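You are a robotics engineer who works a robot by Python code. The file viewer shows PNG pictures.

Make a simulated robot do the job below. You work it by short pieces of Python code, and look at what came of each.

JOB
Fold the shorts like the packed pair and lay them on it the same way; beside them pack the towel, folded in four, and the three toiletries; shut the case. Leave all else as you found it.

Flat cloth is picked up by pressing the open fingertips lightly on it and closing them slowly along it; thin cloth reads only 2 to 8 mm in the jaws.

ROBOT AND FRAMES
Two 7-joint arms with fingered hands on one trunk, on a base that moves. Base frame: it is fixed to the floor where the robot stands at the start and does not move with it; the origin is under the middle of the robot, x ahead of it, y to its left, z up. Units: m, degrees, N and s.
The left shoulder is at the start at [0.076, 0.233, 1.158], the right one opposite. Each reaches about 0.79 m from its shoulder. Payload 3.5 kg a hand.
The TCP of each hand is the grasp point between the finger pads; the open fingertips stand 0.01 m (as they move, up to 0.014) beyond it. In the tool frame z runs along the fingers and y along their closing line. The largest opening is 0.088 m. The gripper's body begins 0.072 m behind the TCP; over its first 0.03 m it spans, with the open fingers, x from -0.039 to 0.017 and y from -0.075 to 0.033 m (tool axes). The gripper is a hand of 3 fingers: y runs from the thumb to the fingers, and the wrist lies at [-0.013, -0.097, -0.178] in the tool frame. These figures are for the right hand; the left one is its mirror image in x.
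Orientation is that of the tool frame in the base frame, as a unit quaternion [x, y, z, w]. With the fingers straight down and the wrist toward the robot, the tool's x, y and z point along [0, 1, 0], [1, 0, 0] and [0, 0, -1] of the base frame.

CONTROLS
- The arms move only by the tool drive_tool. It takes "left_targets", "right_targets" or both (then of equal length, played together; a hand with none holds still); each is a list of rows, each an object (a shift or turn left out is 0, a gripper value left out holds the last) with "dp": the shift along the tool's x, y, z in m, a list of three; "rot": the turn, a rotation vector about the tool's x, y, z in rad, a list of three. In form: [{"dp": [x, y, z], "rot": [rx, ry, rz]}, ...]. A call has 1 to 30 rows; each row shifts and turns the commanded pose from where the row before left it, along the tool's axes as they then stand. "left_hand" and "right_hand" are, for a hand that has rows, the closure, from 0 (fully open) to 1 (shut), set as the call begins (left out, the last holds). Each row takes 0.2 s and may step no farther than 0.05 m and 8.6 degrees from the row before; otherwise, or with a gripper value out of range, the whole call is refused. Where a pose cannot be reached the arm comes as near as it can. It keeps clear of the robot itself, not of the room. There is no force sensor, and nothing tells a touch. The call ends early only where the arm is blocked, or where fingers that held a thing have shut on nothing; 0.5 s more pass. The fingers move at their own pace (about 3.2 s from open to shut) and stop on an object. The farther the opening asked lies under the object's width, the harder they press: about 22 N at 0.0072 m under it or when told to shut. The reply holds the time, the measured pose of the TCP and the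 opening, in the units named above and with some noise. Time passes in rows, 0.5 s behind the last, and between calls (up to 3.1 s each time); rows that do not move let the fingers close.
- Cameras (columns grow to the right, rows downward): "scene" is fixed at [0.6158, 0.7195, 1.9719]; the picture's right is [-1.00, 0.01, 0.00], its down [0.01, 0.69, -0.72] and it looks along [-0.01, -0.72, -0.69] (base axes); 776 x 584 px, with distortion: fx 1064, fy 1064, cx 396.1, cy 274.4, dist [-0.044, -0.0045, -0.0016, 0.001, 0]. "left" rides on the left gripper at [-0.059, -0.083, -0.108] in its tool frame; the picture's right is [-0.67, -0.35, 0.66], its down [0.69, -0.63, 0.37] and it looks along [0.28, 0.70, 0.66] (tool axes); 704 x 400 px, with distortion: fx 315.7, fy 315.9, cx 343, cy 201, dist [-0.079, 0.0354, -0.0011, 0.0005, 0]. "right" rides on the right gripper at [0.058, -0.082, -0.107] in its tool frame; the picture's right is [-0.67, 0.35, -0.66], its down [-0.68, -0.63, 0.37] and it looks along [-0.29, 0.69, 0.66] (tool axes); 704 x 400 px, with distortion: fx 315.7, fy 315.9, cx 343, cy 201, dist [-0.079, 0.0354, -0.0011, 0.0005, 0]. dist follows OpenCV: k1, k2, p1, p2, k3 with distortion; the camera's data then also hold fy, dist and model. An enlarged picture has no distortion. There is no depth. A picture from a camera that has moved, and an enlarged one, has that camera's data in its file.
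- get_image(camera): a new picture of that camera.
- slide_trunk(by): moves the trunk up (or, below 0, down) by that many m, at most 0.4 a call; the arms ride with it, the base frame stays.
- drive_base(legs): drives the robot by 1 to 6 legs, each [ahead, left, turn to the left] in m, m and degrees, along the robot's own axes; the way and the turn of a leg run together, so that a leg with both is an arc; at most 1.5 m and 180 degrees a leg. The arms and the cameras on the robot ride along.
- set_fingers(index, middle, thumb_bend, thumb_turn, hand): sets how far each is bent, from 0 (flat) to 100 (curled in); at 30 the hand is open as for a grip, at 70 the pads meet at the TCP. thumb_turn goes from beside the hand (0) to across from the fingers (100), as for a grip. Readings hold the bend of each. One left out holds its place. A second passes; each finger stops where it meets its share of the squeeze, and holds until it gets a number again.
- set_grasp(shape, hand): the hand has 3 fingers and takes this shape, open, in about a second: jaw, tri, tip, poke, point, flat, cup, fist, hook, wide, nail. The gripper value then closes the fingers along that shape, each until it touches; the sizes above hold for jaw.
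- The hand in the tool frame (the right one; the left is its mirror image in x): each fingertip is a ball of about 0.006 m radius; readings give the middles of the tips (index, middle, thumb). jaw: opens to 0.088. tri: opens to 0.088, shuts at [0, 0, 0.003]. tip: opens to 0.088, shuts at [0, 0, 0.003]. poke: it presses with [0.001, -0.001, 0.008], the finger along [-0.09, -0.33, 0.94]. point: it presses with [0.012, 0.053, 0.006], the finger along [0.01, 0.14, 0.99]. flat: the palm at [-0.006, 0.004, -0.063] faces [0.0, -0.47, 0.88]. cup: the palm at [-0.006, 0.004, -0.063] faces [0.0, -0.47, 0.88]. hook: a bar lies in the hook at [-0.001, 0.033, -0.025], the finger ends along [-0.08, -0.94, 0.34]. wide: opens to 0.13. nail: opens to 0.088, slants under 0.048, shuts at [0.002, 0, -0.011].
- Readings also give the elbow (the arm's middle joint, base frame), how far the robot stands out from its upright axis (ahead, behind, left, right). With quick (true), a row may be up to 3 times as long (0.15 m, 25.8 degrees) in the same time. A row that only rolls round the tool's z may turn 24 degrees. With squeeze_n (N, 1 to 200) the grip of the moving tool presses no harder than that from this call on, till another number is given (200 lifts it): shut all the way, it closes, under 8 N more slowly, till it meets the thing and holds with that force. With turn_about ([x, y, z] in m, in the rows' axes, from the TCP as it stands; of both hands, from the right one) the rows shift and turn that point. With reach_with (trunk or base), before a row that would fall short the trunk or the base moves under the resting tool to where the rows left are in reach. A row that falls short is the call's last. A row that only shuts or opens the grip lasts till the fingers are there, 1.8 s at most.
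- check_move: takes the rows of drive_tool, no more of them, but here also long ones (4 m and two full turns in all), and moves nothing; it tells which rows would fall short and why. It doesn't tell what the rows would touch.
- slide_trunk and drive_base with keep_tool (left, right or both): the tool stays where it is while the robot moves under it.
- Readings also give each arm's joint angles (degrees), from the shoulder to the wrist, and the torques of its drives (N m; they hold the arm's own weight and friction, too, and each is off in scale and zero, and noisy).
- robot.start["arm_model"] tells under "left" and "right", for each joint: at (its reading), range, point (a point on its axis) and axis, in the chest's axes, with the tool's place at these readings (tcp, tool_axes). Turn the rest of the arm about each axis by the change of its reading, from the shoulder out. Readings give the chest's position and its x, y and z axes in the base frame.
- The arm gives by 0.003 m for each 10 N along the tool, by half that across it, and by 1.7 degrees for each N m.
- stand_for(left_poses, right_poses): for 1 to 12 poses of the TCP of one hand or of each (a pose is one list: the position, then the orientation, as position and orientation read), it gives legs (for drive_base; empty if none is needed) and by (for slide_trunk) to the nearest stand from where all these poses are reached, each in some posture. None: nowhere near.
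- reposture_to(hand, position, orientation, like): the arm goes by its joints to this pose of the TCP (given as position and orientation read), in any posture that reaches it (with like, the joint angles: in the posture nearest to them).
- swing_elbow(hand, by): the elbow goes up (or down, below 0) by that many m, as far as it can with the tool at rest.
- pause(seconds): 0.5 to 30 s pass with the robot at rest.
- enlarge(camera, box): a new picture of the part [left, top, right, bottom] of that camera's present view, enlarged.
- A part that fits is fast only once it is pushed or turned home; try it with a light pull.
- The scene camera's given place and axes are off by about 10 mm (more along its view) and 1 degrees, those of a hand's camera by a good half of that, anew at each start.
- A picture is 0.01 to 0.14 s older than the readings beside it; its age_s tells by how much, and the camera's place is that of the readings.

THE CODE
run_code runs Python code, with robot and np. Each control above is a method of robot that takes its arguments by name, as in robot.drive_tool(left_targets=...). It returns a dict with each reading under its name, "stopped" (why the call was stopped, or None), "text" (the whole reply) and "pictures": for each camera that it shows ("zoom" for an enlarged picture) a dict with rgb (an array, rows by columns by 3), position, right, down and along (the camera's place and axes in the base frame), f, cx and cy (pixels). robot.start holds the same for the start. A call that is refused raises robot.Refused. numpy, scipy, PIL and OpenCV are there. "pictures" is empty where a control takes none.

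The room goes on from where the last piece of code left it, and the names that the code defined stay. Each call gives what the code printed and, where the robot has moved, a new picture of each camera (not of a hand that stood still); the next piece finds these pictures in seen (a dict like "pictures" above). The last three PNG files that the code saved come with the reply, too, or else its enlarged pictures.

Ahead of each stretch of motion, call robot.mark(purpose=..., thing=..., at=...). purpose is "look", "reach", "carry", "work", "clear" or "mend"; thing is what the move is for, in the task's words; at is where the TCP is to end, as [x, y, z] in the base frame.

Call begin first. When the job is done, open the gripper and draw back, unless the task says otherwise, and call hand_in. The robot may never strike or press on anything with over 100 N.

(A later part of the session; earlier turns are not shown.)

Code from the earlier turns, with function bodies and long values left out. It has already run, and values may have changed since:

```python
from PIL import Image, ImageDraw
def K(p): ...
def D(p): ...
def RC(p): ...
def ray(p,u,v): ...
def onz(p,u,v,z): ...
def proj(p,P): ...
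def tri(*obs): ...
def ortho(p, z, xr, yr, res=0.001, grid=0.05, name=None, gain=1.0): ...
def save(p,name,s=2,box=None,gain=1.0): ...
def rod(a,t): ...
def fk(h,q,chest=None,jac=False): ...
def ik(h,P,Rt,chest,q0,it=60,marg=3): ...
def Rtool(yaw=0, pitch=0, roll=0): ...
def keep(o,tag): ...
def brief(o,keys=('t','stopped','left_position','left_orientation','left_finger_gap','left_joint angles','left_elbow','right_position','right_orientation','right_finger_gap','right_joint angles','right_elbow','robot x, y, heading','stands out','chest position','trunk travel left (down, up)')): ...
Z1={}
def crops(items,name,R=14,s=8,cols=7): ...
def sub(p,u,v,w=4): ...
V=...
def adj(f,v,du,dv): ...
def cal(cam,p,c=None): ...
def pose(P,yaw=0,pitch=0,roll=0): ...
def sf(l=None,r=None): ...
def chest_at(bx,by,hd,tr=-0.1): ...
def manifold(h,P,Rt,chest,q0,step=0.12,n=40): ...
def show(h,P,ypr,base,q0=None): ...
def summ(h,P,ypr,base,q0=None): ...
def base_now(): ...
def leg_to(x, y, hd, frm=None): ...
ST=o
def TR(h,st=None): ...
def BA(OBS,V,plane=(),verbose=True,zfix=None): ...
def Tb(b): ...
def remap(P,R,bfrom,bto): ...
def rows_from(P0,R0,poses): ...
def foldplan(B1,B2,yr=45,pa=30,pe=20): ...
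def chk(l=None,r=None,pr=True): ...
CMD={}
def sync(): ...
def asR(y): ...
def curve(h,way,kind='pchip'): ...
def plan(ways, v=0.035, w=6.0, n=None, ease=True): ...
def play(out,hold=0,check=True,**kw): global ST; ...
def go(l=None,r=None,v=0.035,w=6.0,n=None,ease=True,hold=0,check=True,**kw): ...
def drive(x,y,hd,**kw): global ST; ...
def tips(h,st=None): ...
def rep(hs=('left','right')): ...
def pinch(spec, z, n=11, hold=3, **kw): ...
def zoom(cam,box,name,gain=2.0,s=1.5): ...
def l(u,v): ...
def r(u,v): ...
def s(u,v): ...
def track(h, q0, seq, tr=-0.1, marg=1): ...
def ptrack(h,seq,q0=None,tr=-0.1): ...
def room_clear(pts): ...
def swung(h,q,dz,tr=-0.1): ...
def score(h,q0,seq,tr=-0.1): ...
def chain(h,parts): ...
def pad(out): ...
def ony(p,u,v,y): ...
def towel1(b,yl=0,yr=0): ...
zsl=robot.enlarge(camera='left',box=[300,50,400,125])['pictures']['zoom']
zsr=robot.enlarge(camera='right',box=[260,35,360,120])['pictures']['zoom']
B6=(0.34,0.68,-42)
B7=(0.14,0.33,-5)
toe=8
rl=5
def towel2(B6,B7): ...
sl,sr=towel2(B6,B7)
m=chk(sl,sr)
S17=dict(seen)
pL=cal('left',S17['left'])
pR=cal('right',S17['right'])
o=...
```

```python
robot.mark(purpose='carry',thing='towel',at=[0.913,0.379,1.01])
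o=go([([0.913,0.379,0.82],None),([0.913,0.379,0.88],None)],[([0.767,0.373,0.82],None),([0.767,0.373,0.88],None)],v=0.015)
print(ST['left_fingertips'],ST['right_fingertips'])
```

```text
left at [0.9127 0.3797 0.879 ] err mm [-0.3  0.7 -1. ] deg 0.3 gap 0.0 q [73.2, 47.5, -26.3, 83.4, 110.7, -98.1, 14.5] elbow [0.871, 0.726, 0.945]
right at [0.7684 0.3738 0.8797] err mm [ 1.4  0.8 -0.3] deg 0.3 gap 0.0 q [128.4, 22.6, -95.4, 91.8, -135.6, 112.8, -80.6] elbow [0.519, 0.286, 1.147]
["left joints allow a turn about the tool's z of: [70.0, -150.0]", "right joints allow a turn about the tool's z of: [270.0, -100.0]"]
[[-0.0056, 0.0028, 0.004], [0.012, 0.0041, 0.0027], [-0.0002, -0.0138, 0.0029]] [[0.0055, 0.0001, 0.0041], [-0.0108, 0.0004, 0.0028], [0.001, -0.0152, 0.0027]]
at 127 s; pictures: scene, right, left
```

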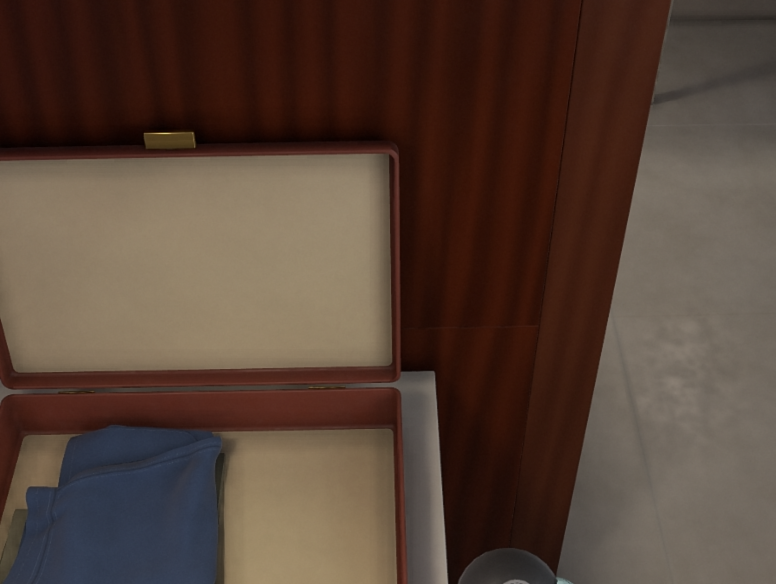

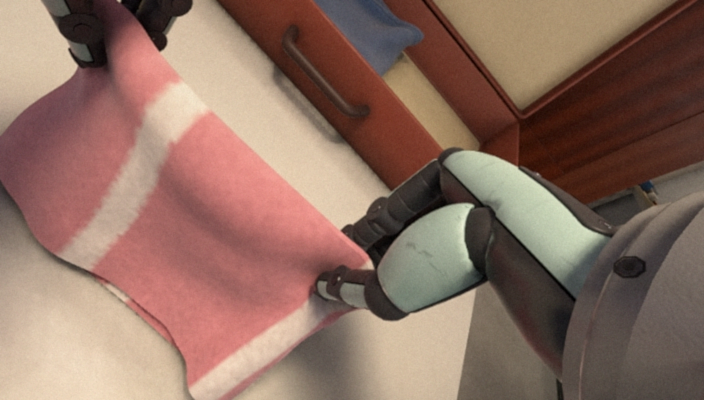

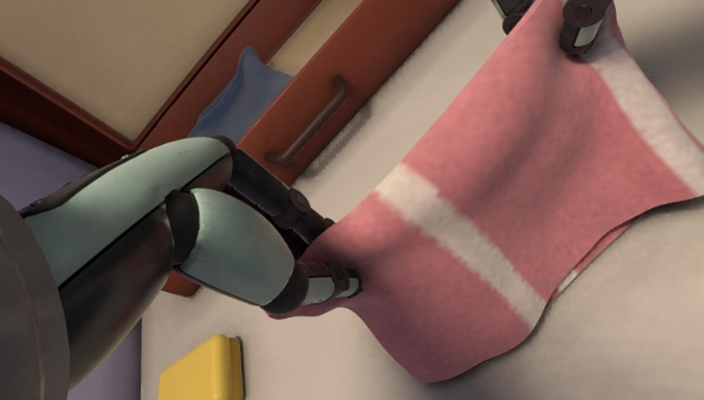

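```python
cS=cal('scene',seen['scene'])
print('floor near edge',onz(cS,392,432,0.786),onz(cS,397,580,0.786),'hinge side',onz(cS,300,429.5,0.786),'rim',onz(cS,399,500,0.86),onz(cS,402,575,0.86))
def pair(c,psi,pit=0,sep=0.146,toe=8,rl=5,dpsi=0):
    a=np.radians(psi); lf=np.array([-np.sin(a),np.cos(a),0])*sep/2; c=np.array(c,float)
    return (c+lf,(psi-toe+dpsi,pit,-rl)),(c-lf,(psi+toe+dpsi,pit,rl))
def pairs(lst,b='no'):
    L_,R_=zip(*[pair(*x,dpsi=-2.4) for x in lst])
    if b=='no': return list(L_),list(R_)
    return [(p,y,b) for p,y in L_],[(p,y,b) for p,y in R_]
swing=[([0.72,0.27,1.01],-33,4),([0.70,0.15,1.01],-15,6),([0.68,0.052,0.99],1,6),([0.668,0.052,0.94],1,3)]
lay=[([0.645,0.052,0.905],1,0),([0.655,0.052,0.885],1,0),([0.705,0.052,0.865],1,0),([0.74,0.052,0.815],1,0),([0.78,0.052,0.82],1,0),([0.78,0.052,0.95],1,0)]
for B7 in [(0.15,0.32,-3),(0.14,0.30,0),(0.17,0.34,-5)]:
    a,b=pairs([([0.84,0.376,1.01],-87.6,0)],None); c,d=pairs(swing+lay,B7)
    print(B7,np.round(score('left',np.radians(ST['left_joint angles']),a+c),3),np.round(score('right',np.radians(ST['right_joint angles']),b+d),3)); m=chk(a+c,b+d)
```

```text
floor near edge [ 0.6272 -0.1642  0.786 ] [0.6196 0.0626 0.786 ] hinge side [ 0.7548 -0.1679  0.786 ] rim [ 0.6174 -0.0052  0.86  ] [0.6137 0.0974 0.86  ]
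(0.15, 0.32, -3) [ 0.    27.435  0.076] [0.001 1.    0.027]
    ok
(0.14, 0.3, 0) [ 0.    24.699  0.076] [0.    3.679 0.014]
    ok
(0.17, 0.34, -5) [ 0.    28.934  0.076] [0.003 1.    0.041]
    ['right: row 11 (row 11: joint 7 at its end (1 is at the shoulder); short by 0.004 m and 0.0 degrees']
at 127 s; pictures: scene
```

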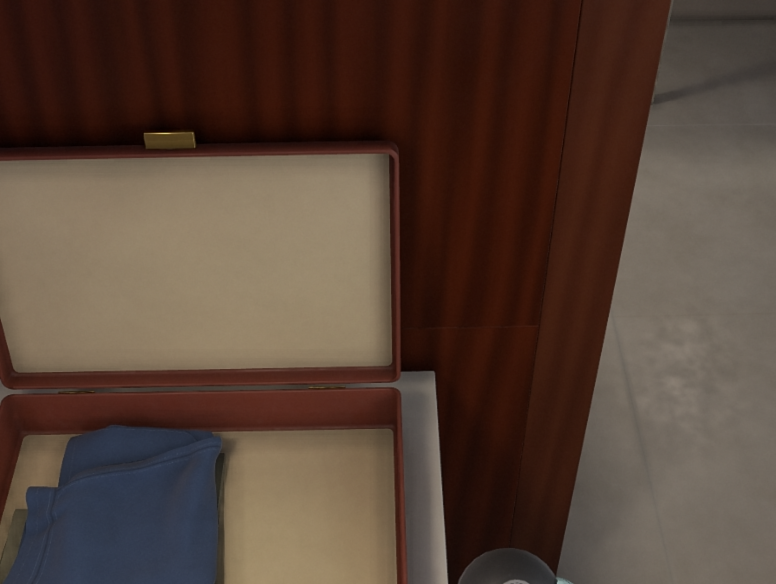

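```python
B7=(0.15,0.325,-2)
robot.mark(purpose='carry',thing='towel',at=[0.668,0.11,0.94])
o=go(*pairs([([0.84,0.376,1.01],-87.6,0)]),v=0.035)
drive(*B7)
swing=[([0.72,0.27,1.01],-33,4),([0.70,0.14,1.01],-15,6),([0.68,0.04,0.99],2,5),([0.668,0.038,0.945],2,2)]
a,b=pairs(swing,None); sc=score('right',np.radians(ST['right_joint angles']),b); print(sc)
if sc[2]>0.015: o=go(*pairs(swing),v=0.03)
print(ST['left_fingertips'],ST['right_fingertips'])
```

```text
left at [0.9128 0.3797 1.009 ] err mm [-0.1  0.6 -1. ] deg 0.2 gap 0.0 q [90.9, 51.2, -29.3, 76.1, 124.9, -109.9, 23.5] elbow [0.879, 0.704, 1.031]
right at [0.7687 0.3742 1.0101] err mm [1.6 1.3 0.1] deg 0.2 gap 0.0 q [141.8, 27.0, -92.0, 85.0, -127.6, 120.1, -96.8] elbow [0.489, 0.306, 1.219]
["left joints allow a turn about the tool's z of: [50.0, -140.0]", "right joints allow a turn about the tool's z of: [40.0, -90.0]"]
base [0.1451, 0.324, -2.3] stopped None L [0.7851, 0.4568, 1.0088] 0.0 [0.552, 0.684, 1.031] R [0.6774, 0.3607, 1.0099] 0.0 [0.504, 0.129, 1.219]
(np.float64(1.109477452448387e-05), np.float64(4.5596965100262326), np.float64(0.03459829570251588))
left at [0.6641 0.1073 0.9446] err mm [-1.4 -3.7 -0.4] deg 0.4 gap 0.0 q [115.4, 9.1, -64.2, 76.8, 90.1, -111.4, 120.9] elbow [0.556, 0.435, 1.072]
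right at [ 0.6687 -0.0373  0.9436] err mm [-1.8 -2.3 -1.4] deg 0.6 gap 0.0 q [115.2, 106.8, -93.0, 117.0, -102.2, 56.5, -165.1] elbow [0.304, -0.1971, 1.129]
["left joints allow a turn about the tool's z of: [120.0, -20.0]", "right joints allow a turn about the tool's z of: [360.0, 0.0]"]
[[-0.0045, 0.0028, 0.0026], [0.0122, 0.0056, 0.0028], [0.0063, -0.0124, 0.0029]] [[0.0049, 0.0013, 0.0031], [-0.0085, -0.0013, 0.0015], [0.0072, -0.0158, 0.0027]]
at 137 s; pictures: scene, right, left
```

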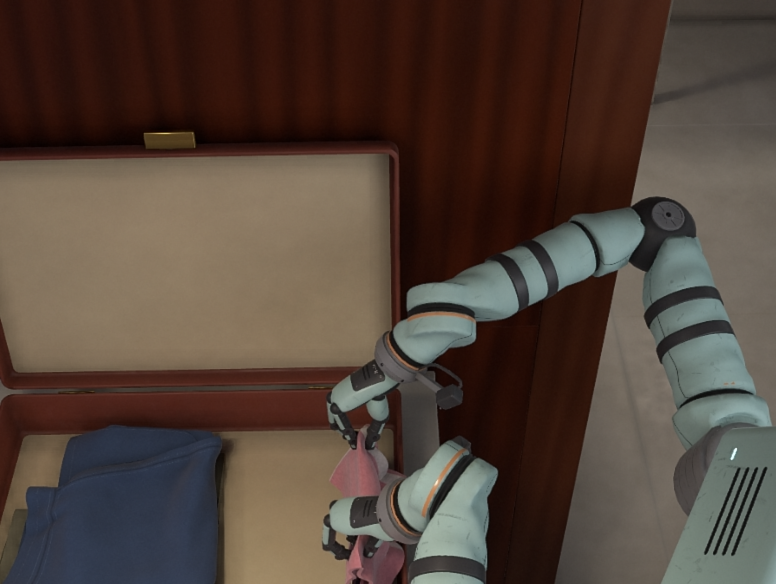

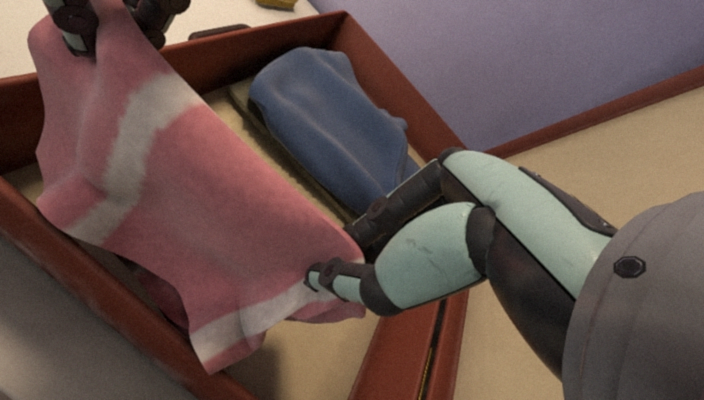

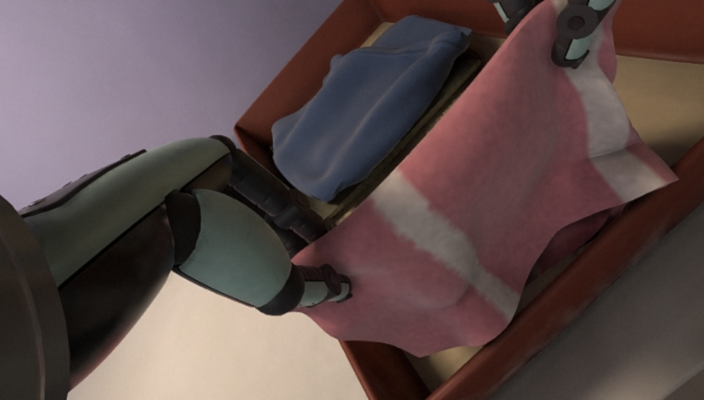

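```python
S18=dict(seen); pL=cal('left',S18['left']); pR=cal('right',S18['right']); cS=cal('scene',S18['scene'])
print('near right corner',tri((pL,678,180),(pR,210,373)),'stripe end',tri((pL,513,315),(pR,85,240)),'near left',tri((pL,423,357),(pR,37,203)))
print('far sheet corner',ony(cS,330,480,-0.065),ony(cS,330,480,-0.045))
zoom('scene',[300,400,440,584],'z1.png',1.6,1.5);
```

```text
near right corner (array([ 0.6131, -0.0346,  0.8662]), [0.0003, 0.0003]) stripe end (array([0.6242, 0.0669, 0.8465]), [0.0002, 0.0002]) near left (array([0.6489, 0.1344, 0.7872]), [0.0143, 0.0143])
far sheet corner [ 0.7071 -0.065   0.8148] [ 0.7048 -0.045   0.8441]
at 137 s; pictures: z1.png
```

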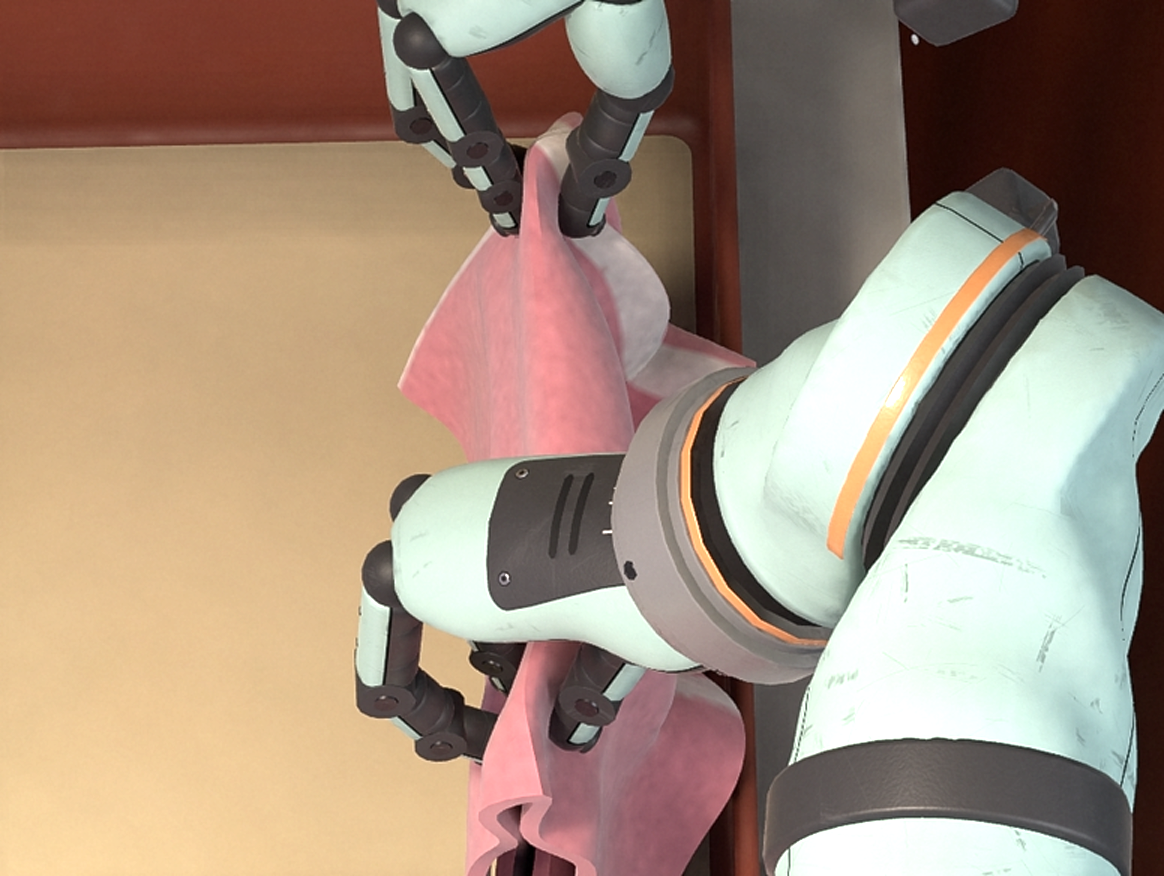

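```python
comb=[([0.645,0.038,0.985],2,2),([0.575,0.038,0.985],2,0),([0.562,0.038,0.94],2,0),([0.62,0.038,0.915],2,0),([0.68,0.038,0.888],2,0),([0.72,0.038,0.85],2,0),([0.742,0.038,0.814],2,0)]
a,b=pairs(comb,None); sc=score('right',np.radians(ST['right_joint angles']),b); print(sc,score('left',np.radians(ST['left_joint angles']),a)); m=chk(a,b)
if sc[2]>0.015 and not m:
    robot.mark(purpose='carry',thing='towel',at=[0.74,0.111,0.814])
    o=go(*pairs(comb),v=0.024)
    print(ST['left_fingertips'],ST['right_fingertips'])
```

```text
(np.float64(1.4982449800170903e-05), np.float64(0.9999999999999887), np.float64(0.03411617066122877)) (np.float64(1.4957845701114994e-05), np.float64(24.94982306727047), np.float64(0.07501933354155793))
    ok
left at [0.7386 0.1073 0.8143] err mm [-0.9 -3.7  0.3] deg 0.1 gap 0.0 q [103.2, 2.6, -69.7, 56.4, 71.5, -86.7, 100.3] elbow [0.548, 0.422, 0.999]
right at [ 0.7432 -0.0369  0.8144] err mm [-1.3 -1.9  0.4] deg 0.3 gap 0.0 q [105.2, 87.3, -104.7, 99.4, -102.9, 34.8, -156.2] elbow [0.4, -0.172, 1.105]
["left joints allow a turn about the tool's z of: [80.0, -10.0]", "right joints allow a turn about the tool's z of: [170.0, 0.0]"]
[[-0.0045, 0.0028, 0.0026], [0.0122, 0.0056, 0.0028], [0.0063, -0.0124, 0.0029]] [[0.0049, 0.0013, 0.0031], [-0.0085, -0.0013, 0.0015], [0.0072, -0.0158, 0.0027]]
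at 141 s; pictures: scene, right, left
```

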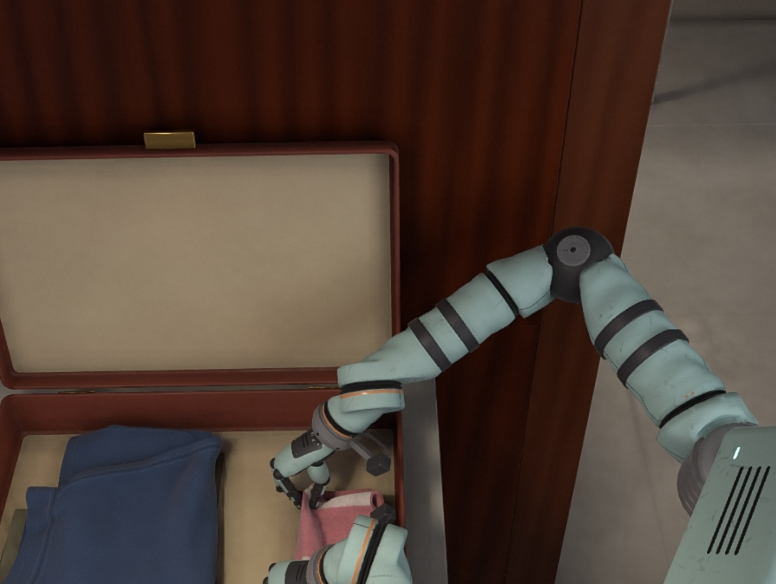

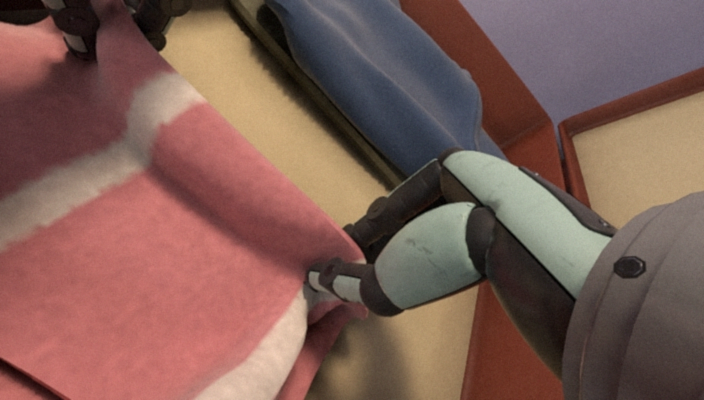

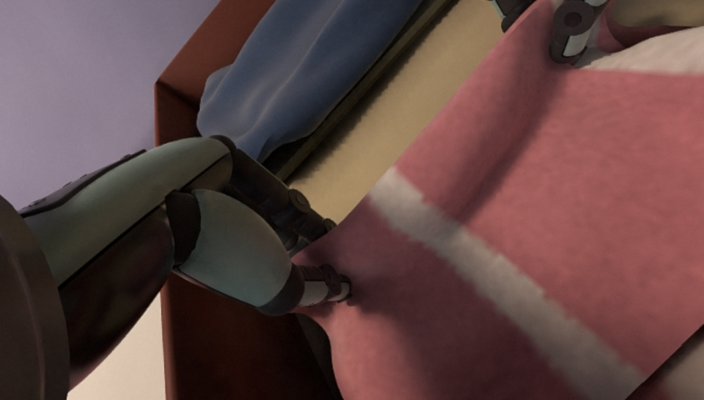

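```python
robot.mark(purpose='clear',thing='towel',at=[0.77,0.22,1.0])
a,b=pairs([([0.755,0.038,0.813],2,0),([0.785,0.038,0.818],2,0)])
pa=plan({'left':a,'right':b},n=7,ease=False); c0=dict(CMD)
for h in pa: CMD[h]=pa[h][-1]
pb=plan({'left':[([0.785,0.11,0.88],(-8,0,-4)),([0.76,0.24,1.0],(-8,0,0))],'right':[([0.787,-0.033,0.88],(4,0,4)),([0.76,0.03,1.0],(-5,0,0))]},v=0.035); CMD.update(c0)
o=play({h:[c0[h]]+pa[h]+pb[h] for h in pa},left_hand=0.35,right_hand=0.35)
```

```text
NOT MOVED ["left hand would fall short: row 11 (row 11: the arm would meet the robot's body; short by 0.017 m and 0.0 degrees; another posture of the arm reaches the last pose; with reach_with the robot looks for a place from which the rows are in reach)"]
at 141 s; pictures: scene
```

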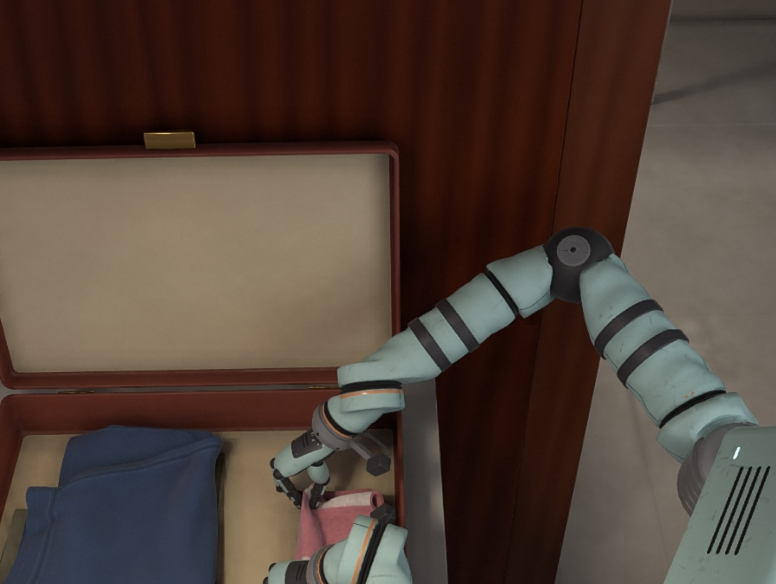

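```python
a,b=pairs([([0.753,0.038,0.813],2,0),([0.775,0.038,0.818],2,0)])
pa=plan({'left':a,'right':b},n=7,ease=False); c0=dict(CMD)
for h in pa: CMD[h]=pa[h][-1]
pb=plan({'left':[([0.762,0.116,0.87],(-12,3,-6)),([0.72,0.24,1.0],(-10,0,0))],'right':[([0.77,-0.033,0.87],(4,0,4)),([0.72,0.02,1.0],(-5,0,0))]},v=0.035); CMD.update(c0)
o=play({h:[c0[h]]+pa[h]+pb[h] for h in pa},left_hand=0.35,right_hand=0.35)
```

```text
left at [0.7185 0.239  1.    ] err mm [-1.5 -1.   0. ] deg 0.2 gap 0.0562 q [114.3, 30.4, -60.4, 87.5, 101.7, -115.4, 108.6] elbow [0.575, 0.542, 1.102]
right at [0.7192 0.0185 0.9989] err mm [-0.8 -1.5 -1.1] deg 0.4 gap 0.0553 q [133.6, 88.2, -102.3, 108.7, -115.3, 75.4, -147.6] elbow [0.383, -0.154, 1.174]
["left joints allow a turn about the tool's z of: [120.0, -60.0]", "right joints allow a turn about the tool's z of: [150.0, -20.0]"]
at 147 s; pictures: scene, right, left
```

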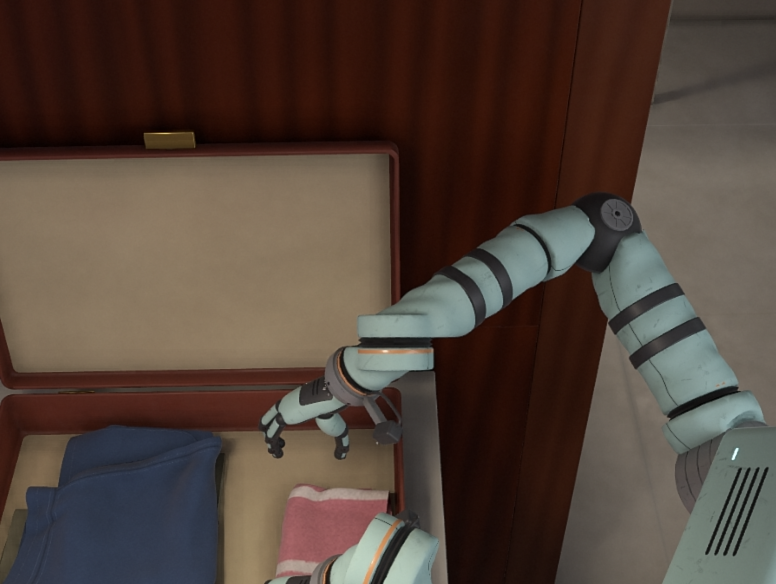

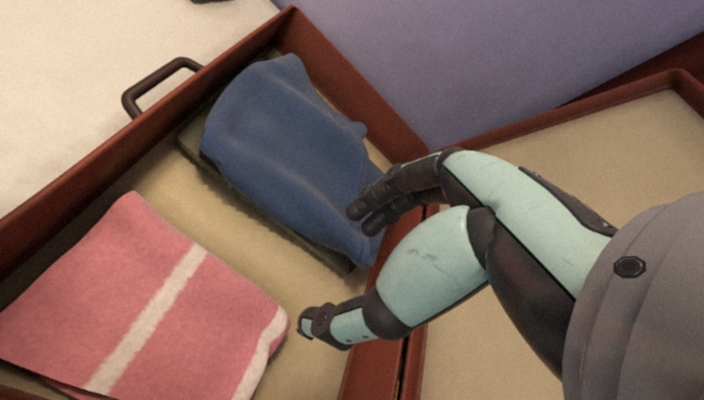

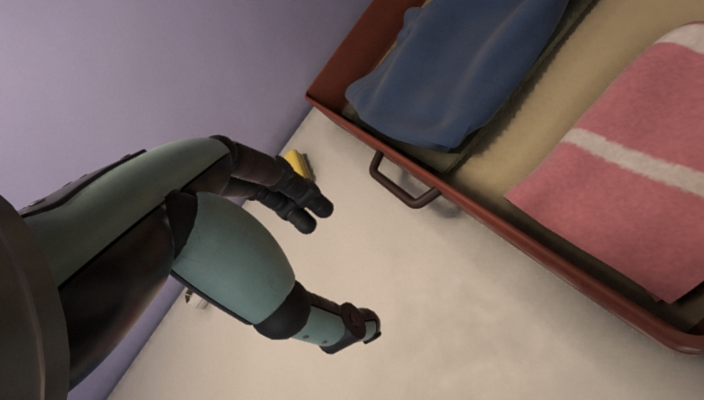

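```python
S19=dict(seen); pL=cal('left',S19['left']); pR=cal('right',S19['right'])
print('towel fold corner left',tri((pL,504,194),(pR,133,191)),'end corner left',tri((pL,669,303),(pR,0,314)))
a=ortho(pR,0.795,(0.58,0.92),(-0.2,0.2),res=0.0006,grid=0.05,gain=1.5)
b=ortho(cal('scene',S19['scene']),0.795,(0.58,0.92),(-0.2,0.2),res=0.0006,grid=0.05,gain=1.5)
Image.fromarray(np.hstack([a,b])).save('o.png')
czl,czr=cal('left',zsl),cal('right',zsr); lt,rt=cal('left',Z1['lt']),cal('right',Z1['rt'])
print('soap top corners')
for A,B_,C_,D_ in [((286,78),(478,181),(915,84),(1012,648)),((425,122),(395,305),(1008,165),(918,700)),((322,280),(266,178),(888,258),(868,602)),((192,208),(360,62),(812,175),(957,568))]:
    print(tri((czl,*A),(czr,*B_),(lt,C_[0]/2,C_[1]/2),(rt,D_[0]/2,D_[1]/2)))
print('toothpaste')
for n,A,B_ in [('far top right',(582,414),(753,335)),('far top left',(351,672),(490,58)),('near bottom right',(652,476),(703,408)),('near bottom left',(408,740),(420,124)),('near top right',(636,455),(716,388)),('near top left',(393,722),(434,100))]:
    print(n,tri((lt,A[0]/2,A[1]/2),(rt,B_[0]/2,B_[1]/2)))
c3=cal(*V['L3']); r3=cal(*V['R3']); c4=cal(*V['L4'])
print('toothbrush',tri((c3,535,348),(r3,29,81)),tri((c3,536,380),(r3,32,88)),tri((c3,612,375),(r3,50,124)))
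a=ortho(c3,0.795,(0.53,0.65),(0.8,1.1),res=0.0004,grid=0.02,gain=1.5); b=ortho(r3,0.795,(0.53,0.65),(0.8,1.1),res=0.0004,grid=0.02,gain=1.2); c=ortho(c4,0.795,(0.53,0.65),(0.8,1.1),res=0.0004,grid=0.02,gain=1.8)
Image.fromarray(np.vstack([a,b,c])).save('o2.png')
```

```text
towel fold corner left (array([0.7742, 0.1361, 0.8095]), [0.0012, 0.0012]) end corner left (array([0.6458, 0.1381, 0.7886]), [0.0079, 0.0079])
soap top corners
(array([1.1595, 0.2683, 0.8067]), [0.002, 0.004, 0.0037, 0.0009])
(array([1.0724, 0.2873, 0.8051]), [0.005, 0.0017, 0.0018, 0.0046])
(array([1.0907, 0.3393, 0.8023]), [0.0007, 0.0022, 0.0032, 0.002])
(array([1.1718, 0.3212, 0.8059]), [0.0015, 0.003, 0.0051, 0.0013])
toothpaste
far top right (array([1.1569, 0.4764, 0.8156]), [0.0014, 0.0014])
far top left (array([1.1497, 0.6489, 0.8135]), [0.0012, 0.0012])
near bottom right (array([1.14  , 0.4712, 0.7707]), [0.0026, 0.0026])
near bottom left (array([1.1282, 0.6545, 0.7704]), [0.0012, 0.0012])
near top right (array([1.1364, 0.4712, 0.7895]), [0.0017, 0.0017])
near top left (array([1.1193, 0.6501, 0.7937]), [0.001, 0.001])
toothbrush (array([0.5841, 0.9065, 0.7946]), [0.0149, 0.0149]) (array([0.5711, 0.9109, 0.7754]), [0.0008, 0.0008]) (array([0.5829, 0.8511, 0.7823]), [0.0008, 0.0008])
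at 147 s; pictures: o.png, o2.png
```

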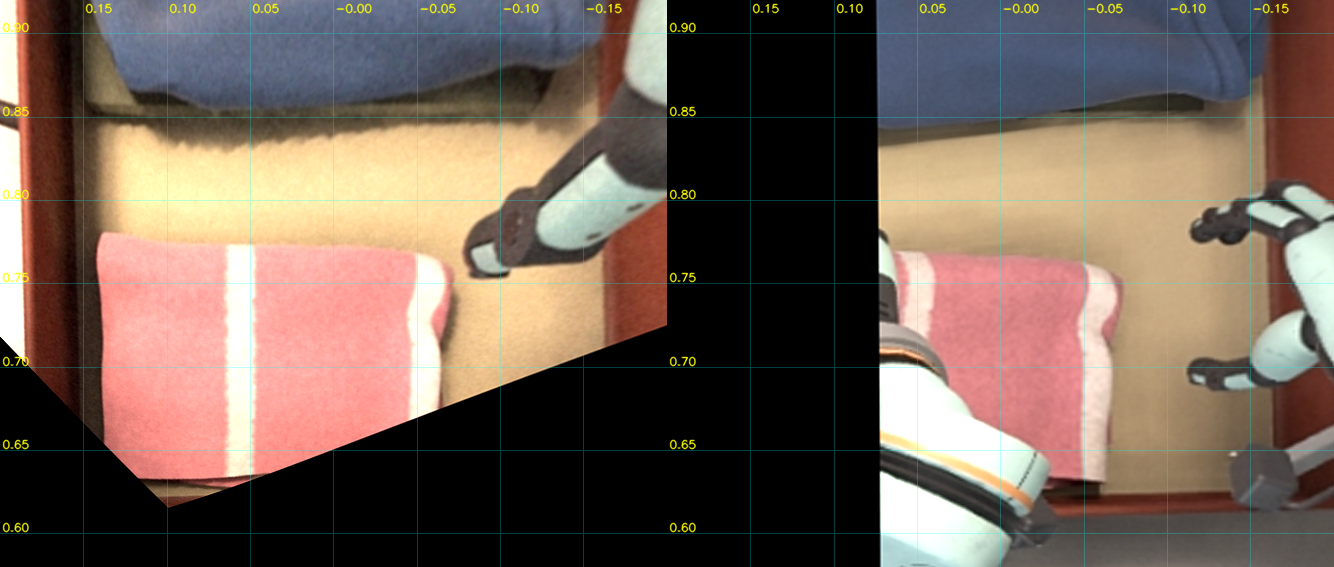

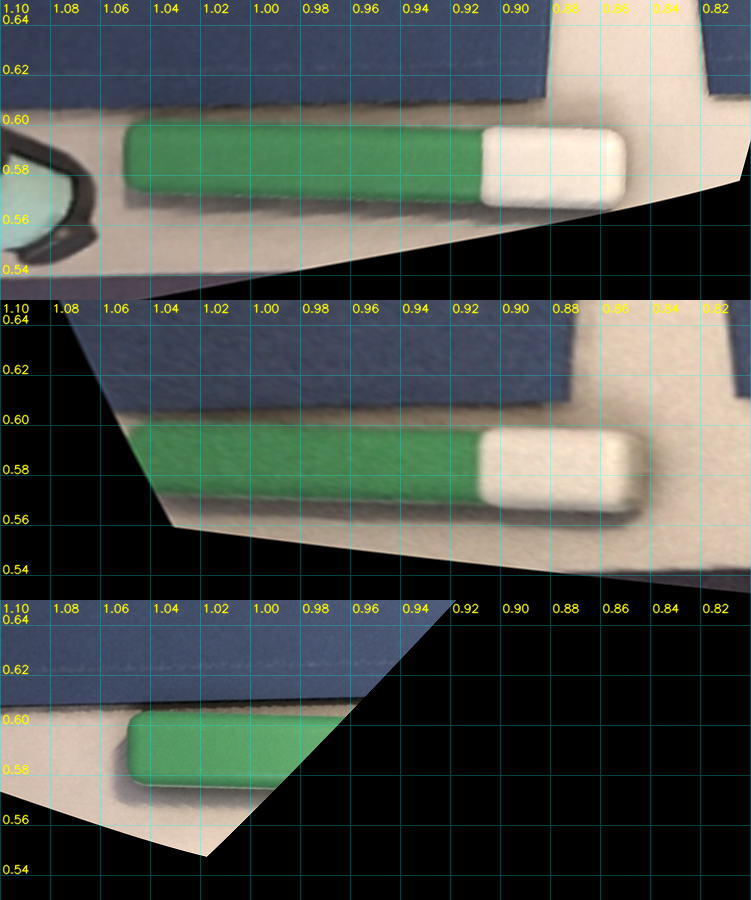

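```python
zoom('scene',[265,470,405,584],'z1.png',1.5,1.6); zoom('right',[0,290,300,400],'z2.png',1.7,1.8); zoom('left',[490,170,704,340],'z3.png',2.4,1.6);
```

```text
at 147 s; pictures: z1.png, z2.png, z3.png
```

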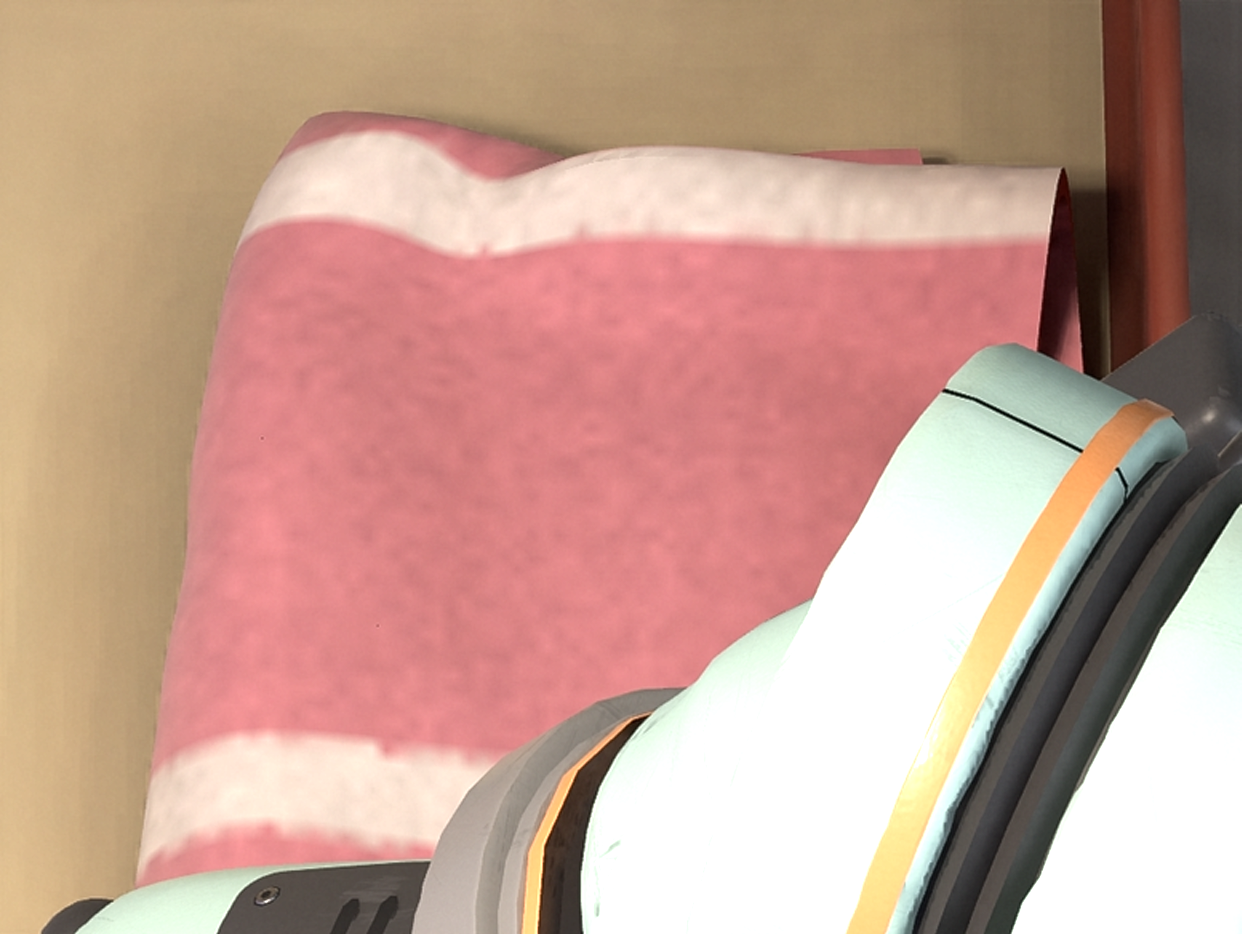

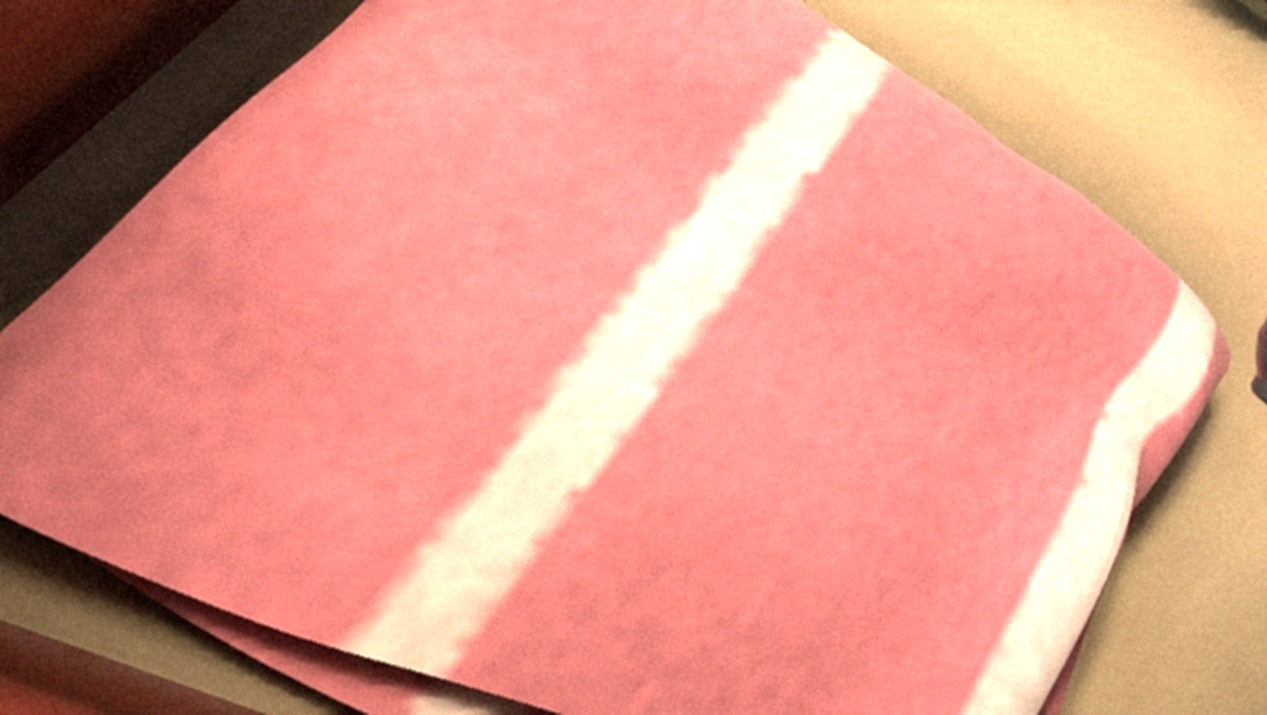

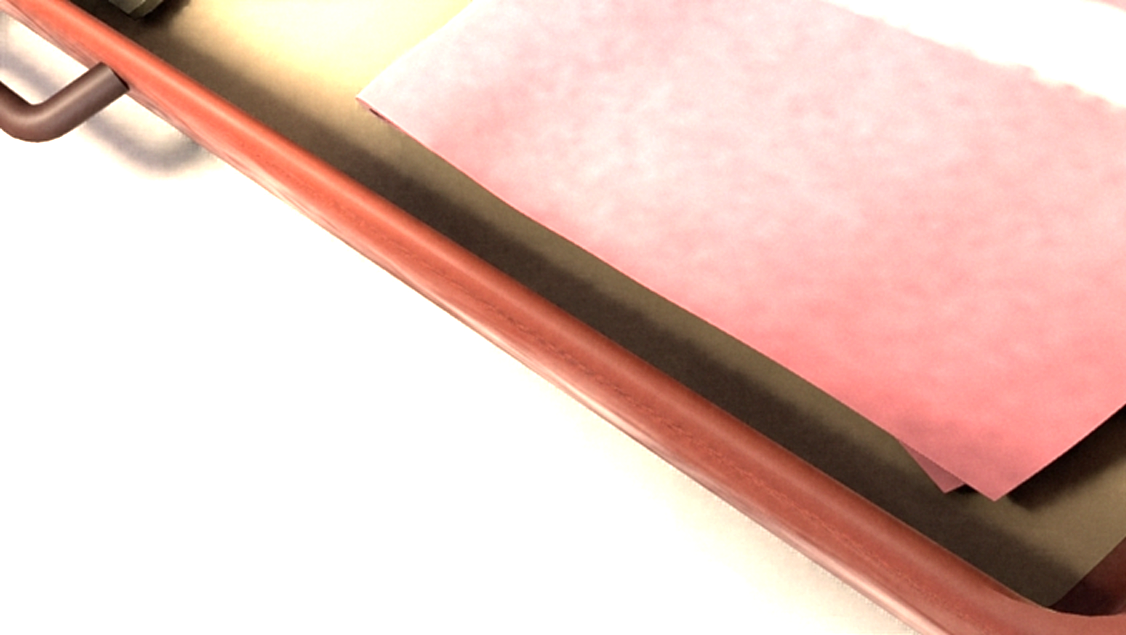

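```python
qL0=np.radians(ST['left_joint angles']); qR0=np.radians(ST['right_joint angles'])
def toil(C,A,pp=12):
    sl=[([0.575,0.94,0.92],(0,0,0),C),([0.586,0.955,0.795],(0,0,0),C),([0.586,0.955,0.98],(0,0,0),C),([0.80,0.30,0.98],(-15,0,0),A),([0.79,0.055,0.93],(2,0,0),A),([0.79,0.055,0.805],(2,0,0),A),([0.79,0.055,0.95],(2,0,0),A),
        ([1.10,0.31,0.93],(-102,0,0),A),([1.123,0.304,0.80],(-102,0,0),A),([1.10,0.304,0.96],(-102,0,0),A),([0.69,-0.10,0.95],(-88,0,0),A),([0.69,-0.104,0.81],(-88,0,0),A),([0.69,-0.10,0.95],(-88,0,0),A)]
    sr=[([1.11,0.56,0.92],(2,pp,0),C),([1.138,0.555,0.80],(2,pp,0),C),([1.11,0.555,0.98],(2,pp,0),C),([0.82,-0.055,0.95],(2,pp,0),A),([0.825,-0.06,0.81],(2,pp,0),A),([0.82,-0.05,0.95],(2,pp,0),A),([0.6,0.0,1.02],(-25,0,0),A)]+[([0.42,-0.03,1.05],(-35,0,0),A)]*6
    return sl,sr
for C in [(0.33,0.47,42),(0.36,0.5,45),(0.3,0.5,35),(0.33,0.42,50)]:
    sl,sr=toil(C,(0.33,0.36,-28))
    print(C,np.round(score('left',qL0,sl[:3]),3),np.round(score('right',qR0,sr[:3]),3)); chk(sl[:3],sr[:3])
for A in [(0.33,0.36,-28),(0.36,0.36,-35),(0.30,0.33,-25),(0.33,0.33,-35),(0.36,0.38,-25),(0.28,0.38,-20)]:
    sl,sr=toil((0.33,0.47,42),A,6)
    print(A,np.round(score('left',qL0,sl[:7]),3),np.round(score('left',qL0,sl),3),np.round(score('right',qR0,sr[:8]),3))
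```

```text
(0.33, 0.47, 42) [ 0.    19.938  0.089] [ 0.    15.909  0.119]
    ok
(0.36, 0.5, 45) [ 0.    13.117  0.064] [0.    9.007 0.119]
    ok
(0.3, 0.5, 35) [ 0.    14.147  0.053] [ 0.    23.475  0.119]
    ok
(0.33, 0.42, 50) [ 0.    36.193  0.147] [ 0.    15.731  0.119]
    ok
(0.33, 0.36, -28) [0.    6.199 0.068] [0.028 1.    0.009] [0.037 1.    0.051]
(0.36, 0.36, -35) [0.012 1.    0.068] [0.012 1.    0.014] [0.036 1.    0.052]
(0.3, 0.33, -25) [0.    9.599 0.068] [0.06  1.    0.068] [0.046 1.    0.04 ]
(0.33, 0.33, -35) [0.009 1.    0.068] [0.104 1.    0.025] [0.042 1.    0.044]
(0.36, 0.38, -25) [0.    7.951 0.068] [0.063 1.    0.034] [0.041 1.    0.054]
(0.28, 0.38, -20) [ 0.    19.938  0.068] [0.088 1.    0.068] [0.028 1.    0.062]
at 147 s; pictures: scene
```

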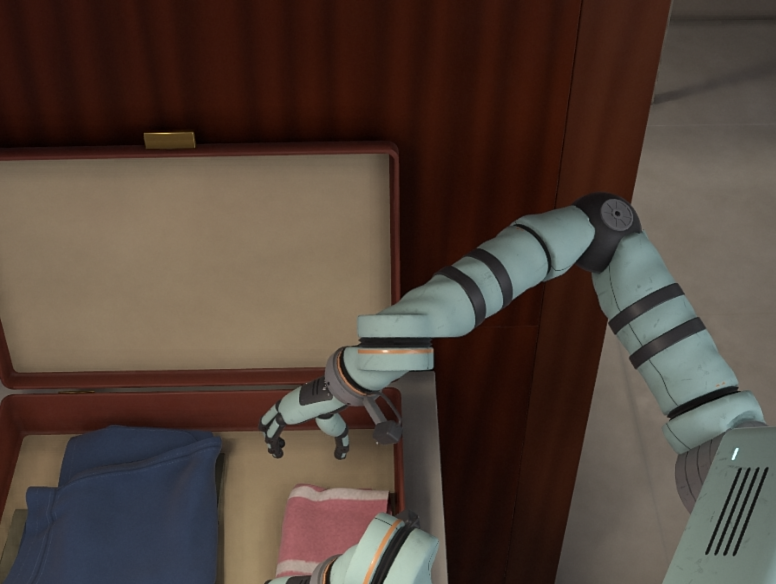

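```python
C=(0.33,0.45,45)
robot.mark(purpose='reach',thing='toothbrush case and toothpaste',at=[0.586,0.955,0.795])
drive(*C)
o=go([([0.575,0.95,0.91],(0,0,0))],[([1.10,0.565,0.93],(2,5,0))],v=0.038,left_hand=0.35,right_hand=0.15)
```

```text
base [0.3331, 0.4528, 44.8] stopped None L [0.7888, 0.8104, 0.9996] 0.0562 [0.469, 0.912, 1.102] R [0.9505, 0.6609, 0.9988] 0.0553 [0.848, 0.297, 1.174]
left at [0.5751 0.9492 0.9096] err mm [ 0.1 -0.8 -0.4] deg 0.2 gap 0.0562 q [65.3, 71.8, -27.8, 119.5, 108.0, -87.6, 39.9] elbow [0.207, 0.999, 0.994]
right at [1.099  0.5645 0.9306] err mm [-1.  -0.5  0.6] deg 0.2 gap 0.0733 q [122.5, 89.6, -108.5, 94.8, -135.1, 79.5, -122.7] elbow [0.858, 0.291, 1.145]
["left joints allow a turn about the tool's z of: [80.0, -90.0]", "right joints allow a turn about the tool's z of: [100.0, -40.0]"]
at 152 s; pictures: scene, right, left
```

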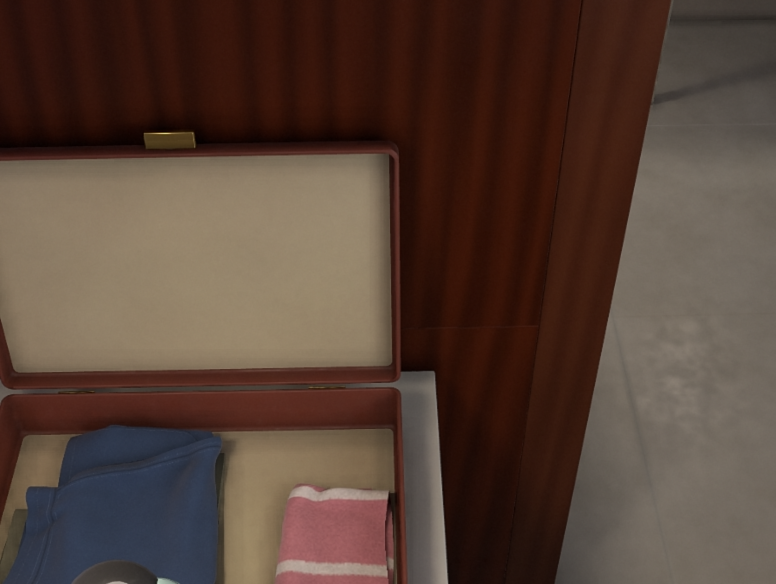

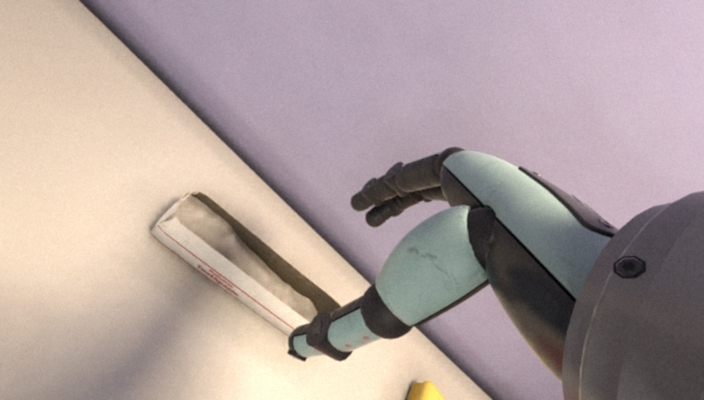

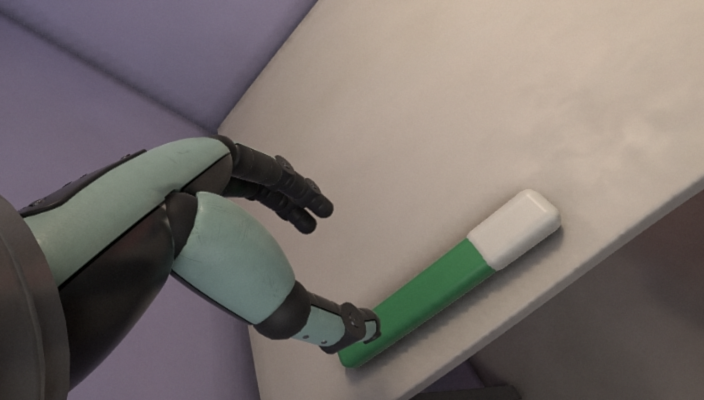

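```python
S20=dict(seen); pL=cal('left',S20['left']); pR=cal('right',S20['right'])
zt=zoom('right',[130,175,360,350],'z1.png',1.3,2); czt=cal('right',zt)
a=ortho(pL,0.79,(0.53,0.65),(0.8,1.1),res=0.0004,grid=0.02,gain=1.5)
b=ortho(czt,0.795,(1.09,1.21),(0.42,0.72),res=0.0004,grid=0.02,gain=1.2); c=ortho(lt,0.795,(1.09,1.21),(0.42,0.72),res=0.0004,grid=0.02,gain=1.2)
Image.fromarray(np.vstack([a,b,c])).save('o2.png')
```

```text
Traceback (most recent call last):
  File "code80", line 6, in <module>
    Image.fromarray(np.vstack([a,b,c])).save('o2.png')
                    ~~~~~~~~~^^^^^^^^^
ValueError: all the input array dimensions except for the concatenation axis must match exactly, but along dimension 1, the array at index 0 has size 751 and the array at index 1 has size 750
at 152 s; pictures: z1.png
```

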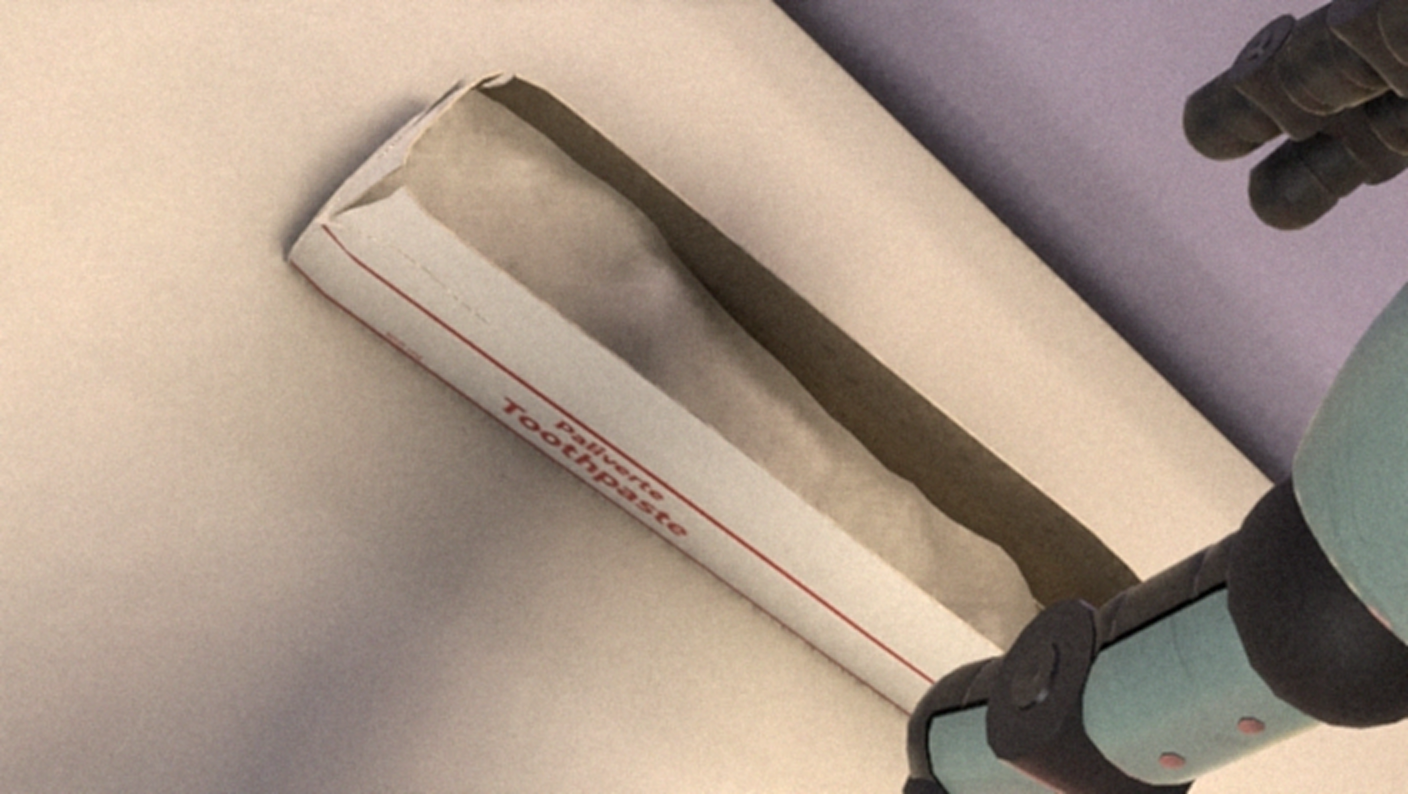

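```python
Image.fromarray(np.vstack([x[:300,:750] for x in (a,b,c)])).save('o2.png')
for n,A,B_,C_ in [('far top left',(513,74),(351,672),(490,58)),('near bottom left',(288,258),(408,740),(420,124)),('near red line left',(323,226),(393,722),(434,100)),('flap corner left',(403,187),(372,698),(470,72))]:
    print(n,tri((czt,A[0]/2,A[1]/2),(lt,B_[0]/2,B_[1]/2),(rt,C_[0]/2,C_[1]/2)))
print('brush cap line',tri((pL,467,238),(c3,535,348)),tri((pL,495,270),(c3,536,381)))
```

```text
far top left (array([1.1508, 0.6468, 0.8139]), [0.0047, 0.0032, 0.0019])
near bottom left (array([1.1176, 0.6492, 0.7794]), [0.0038, 0.0036, 0.0005])
near red line left (array([1.1176, 0.6478, 0.7956]), [0.0033, 0.0025, 0.0011])
flap corner left (array([1.1202, 0.6431, 0.8175]), [0.0033, 0.0054, 0.0031])
brush cap line (array([0.5989, 0.905 , 0.7978]), [0.0, 0.0]) (array([0.57  , 0.9061, 0.7946]), [0.0014, 0.0014])
at 152 s; pictures: o2.png
```

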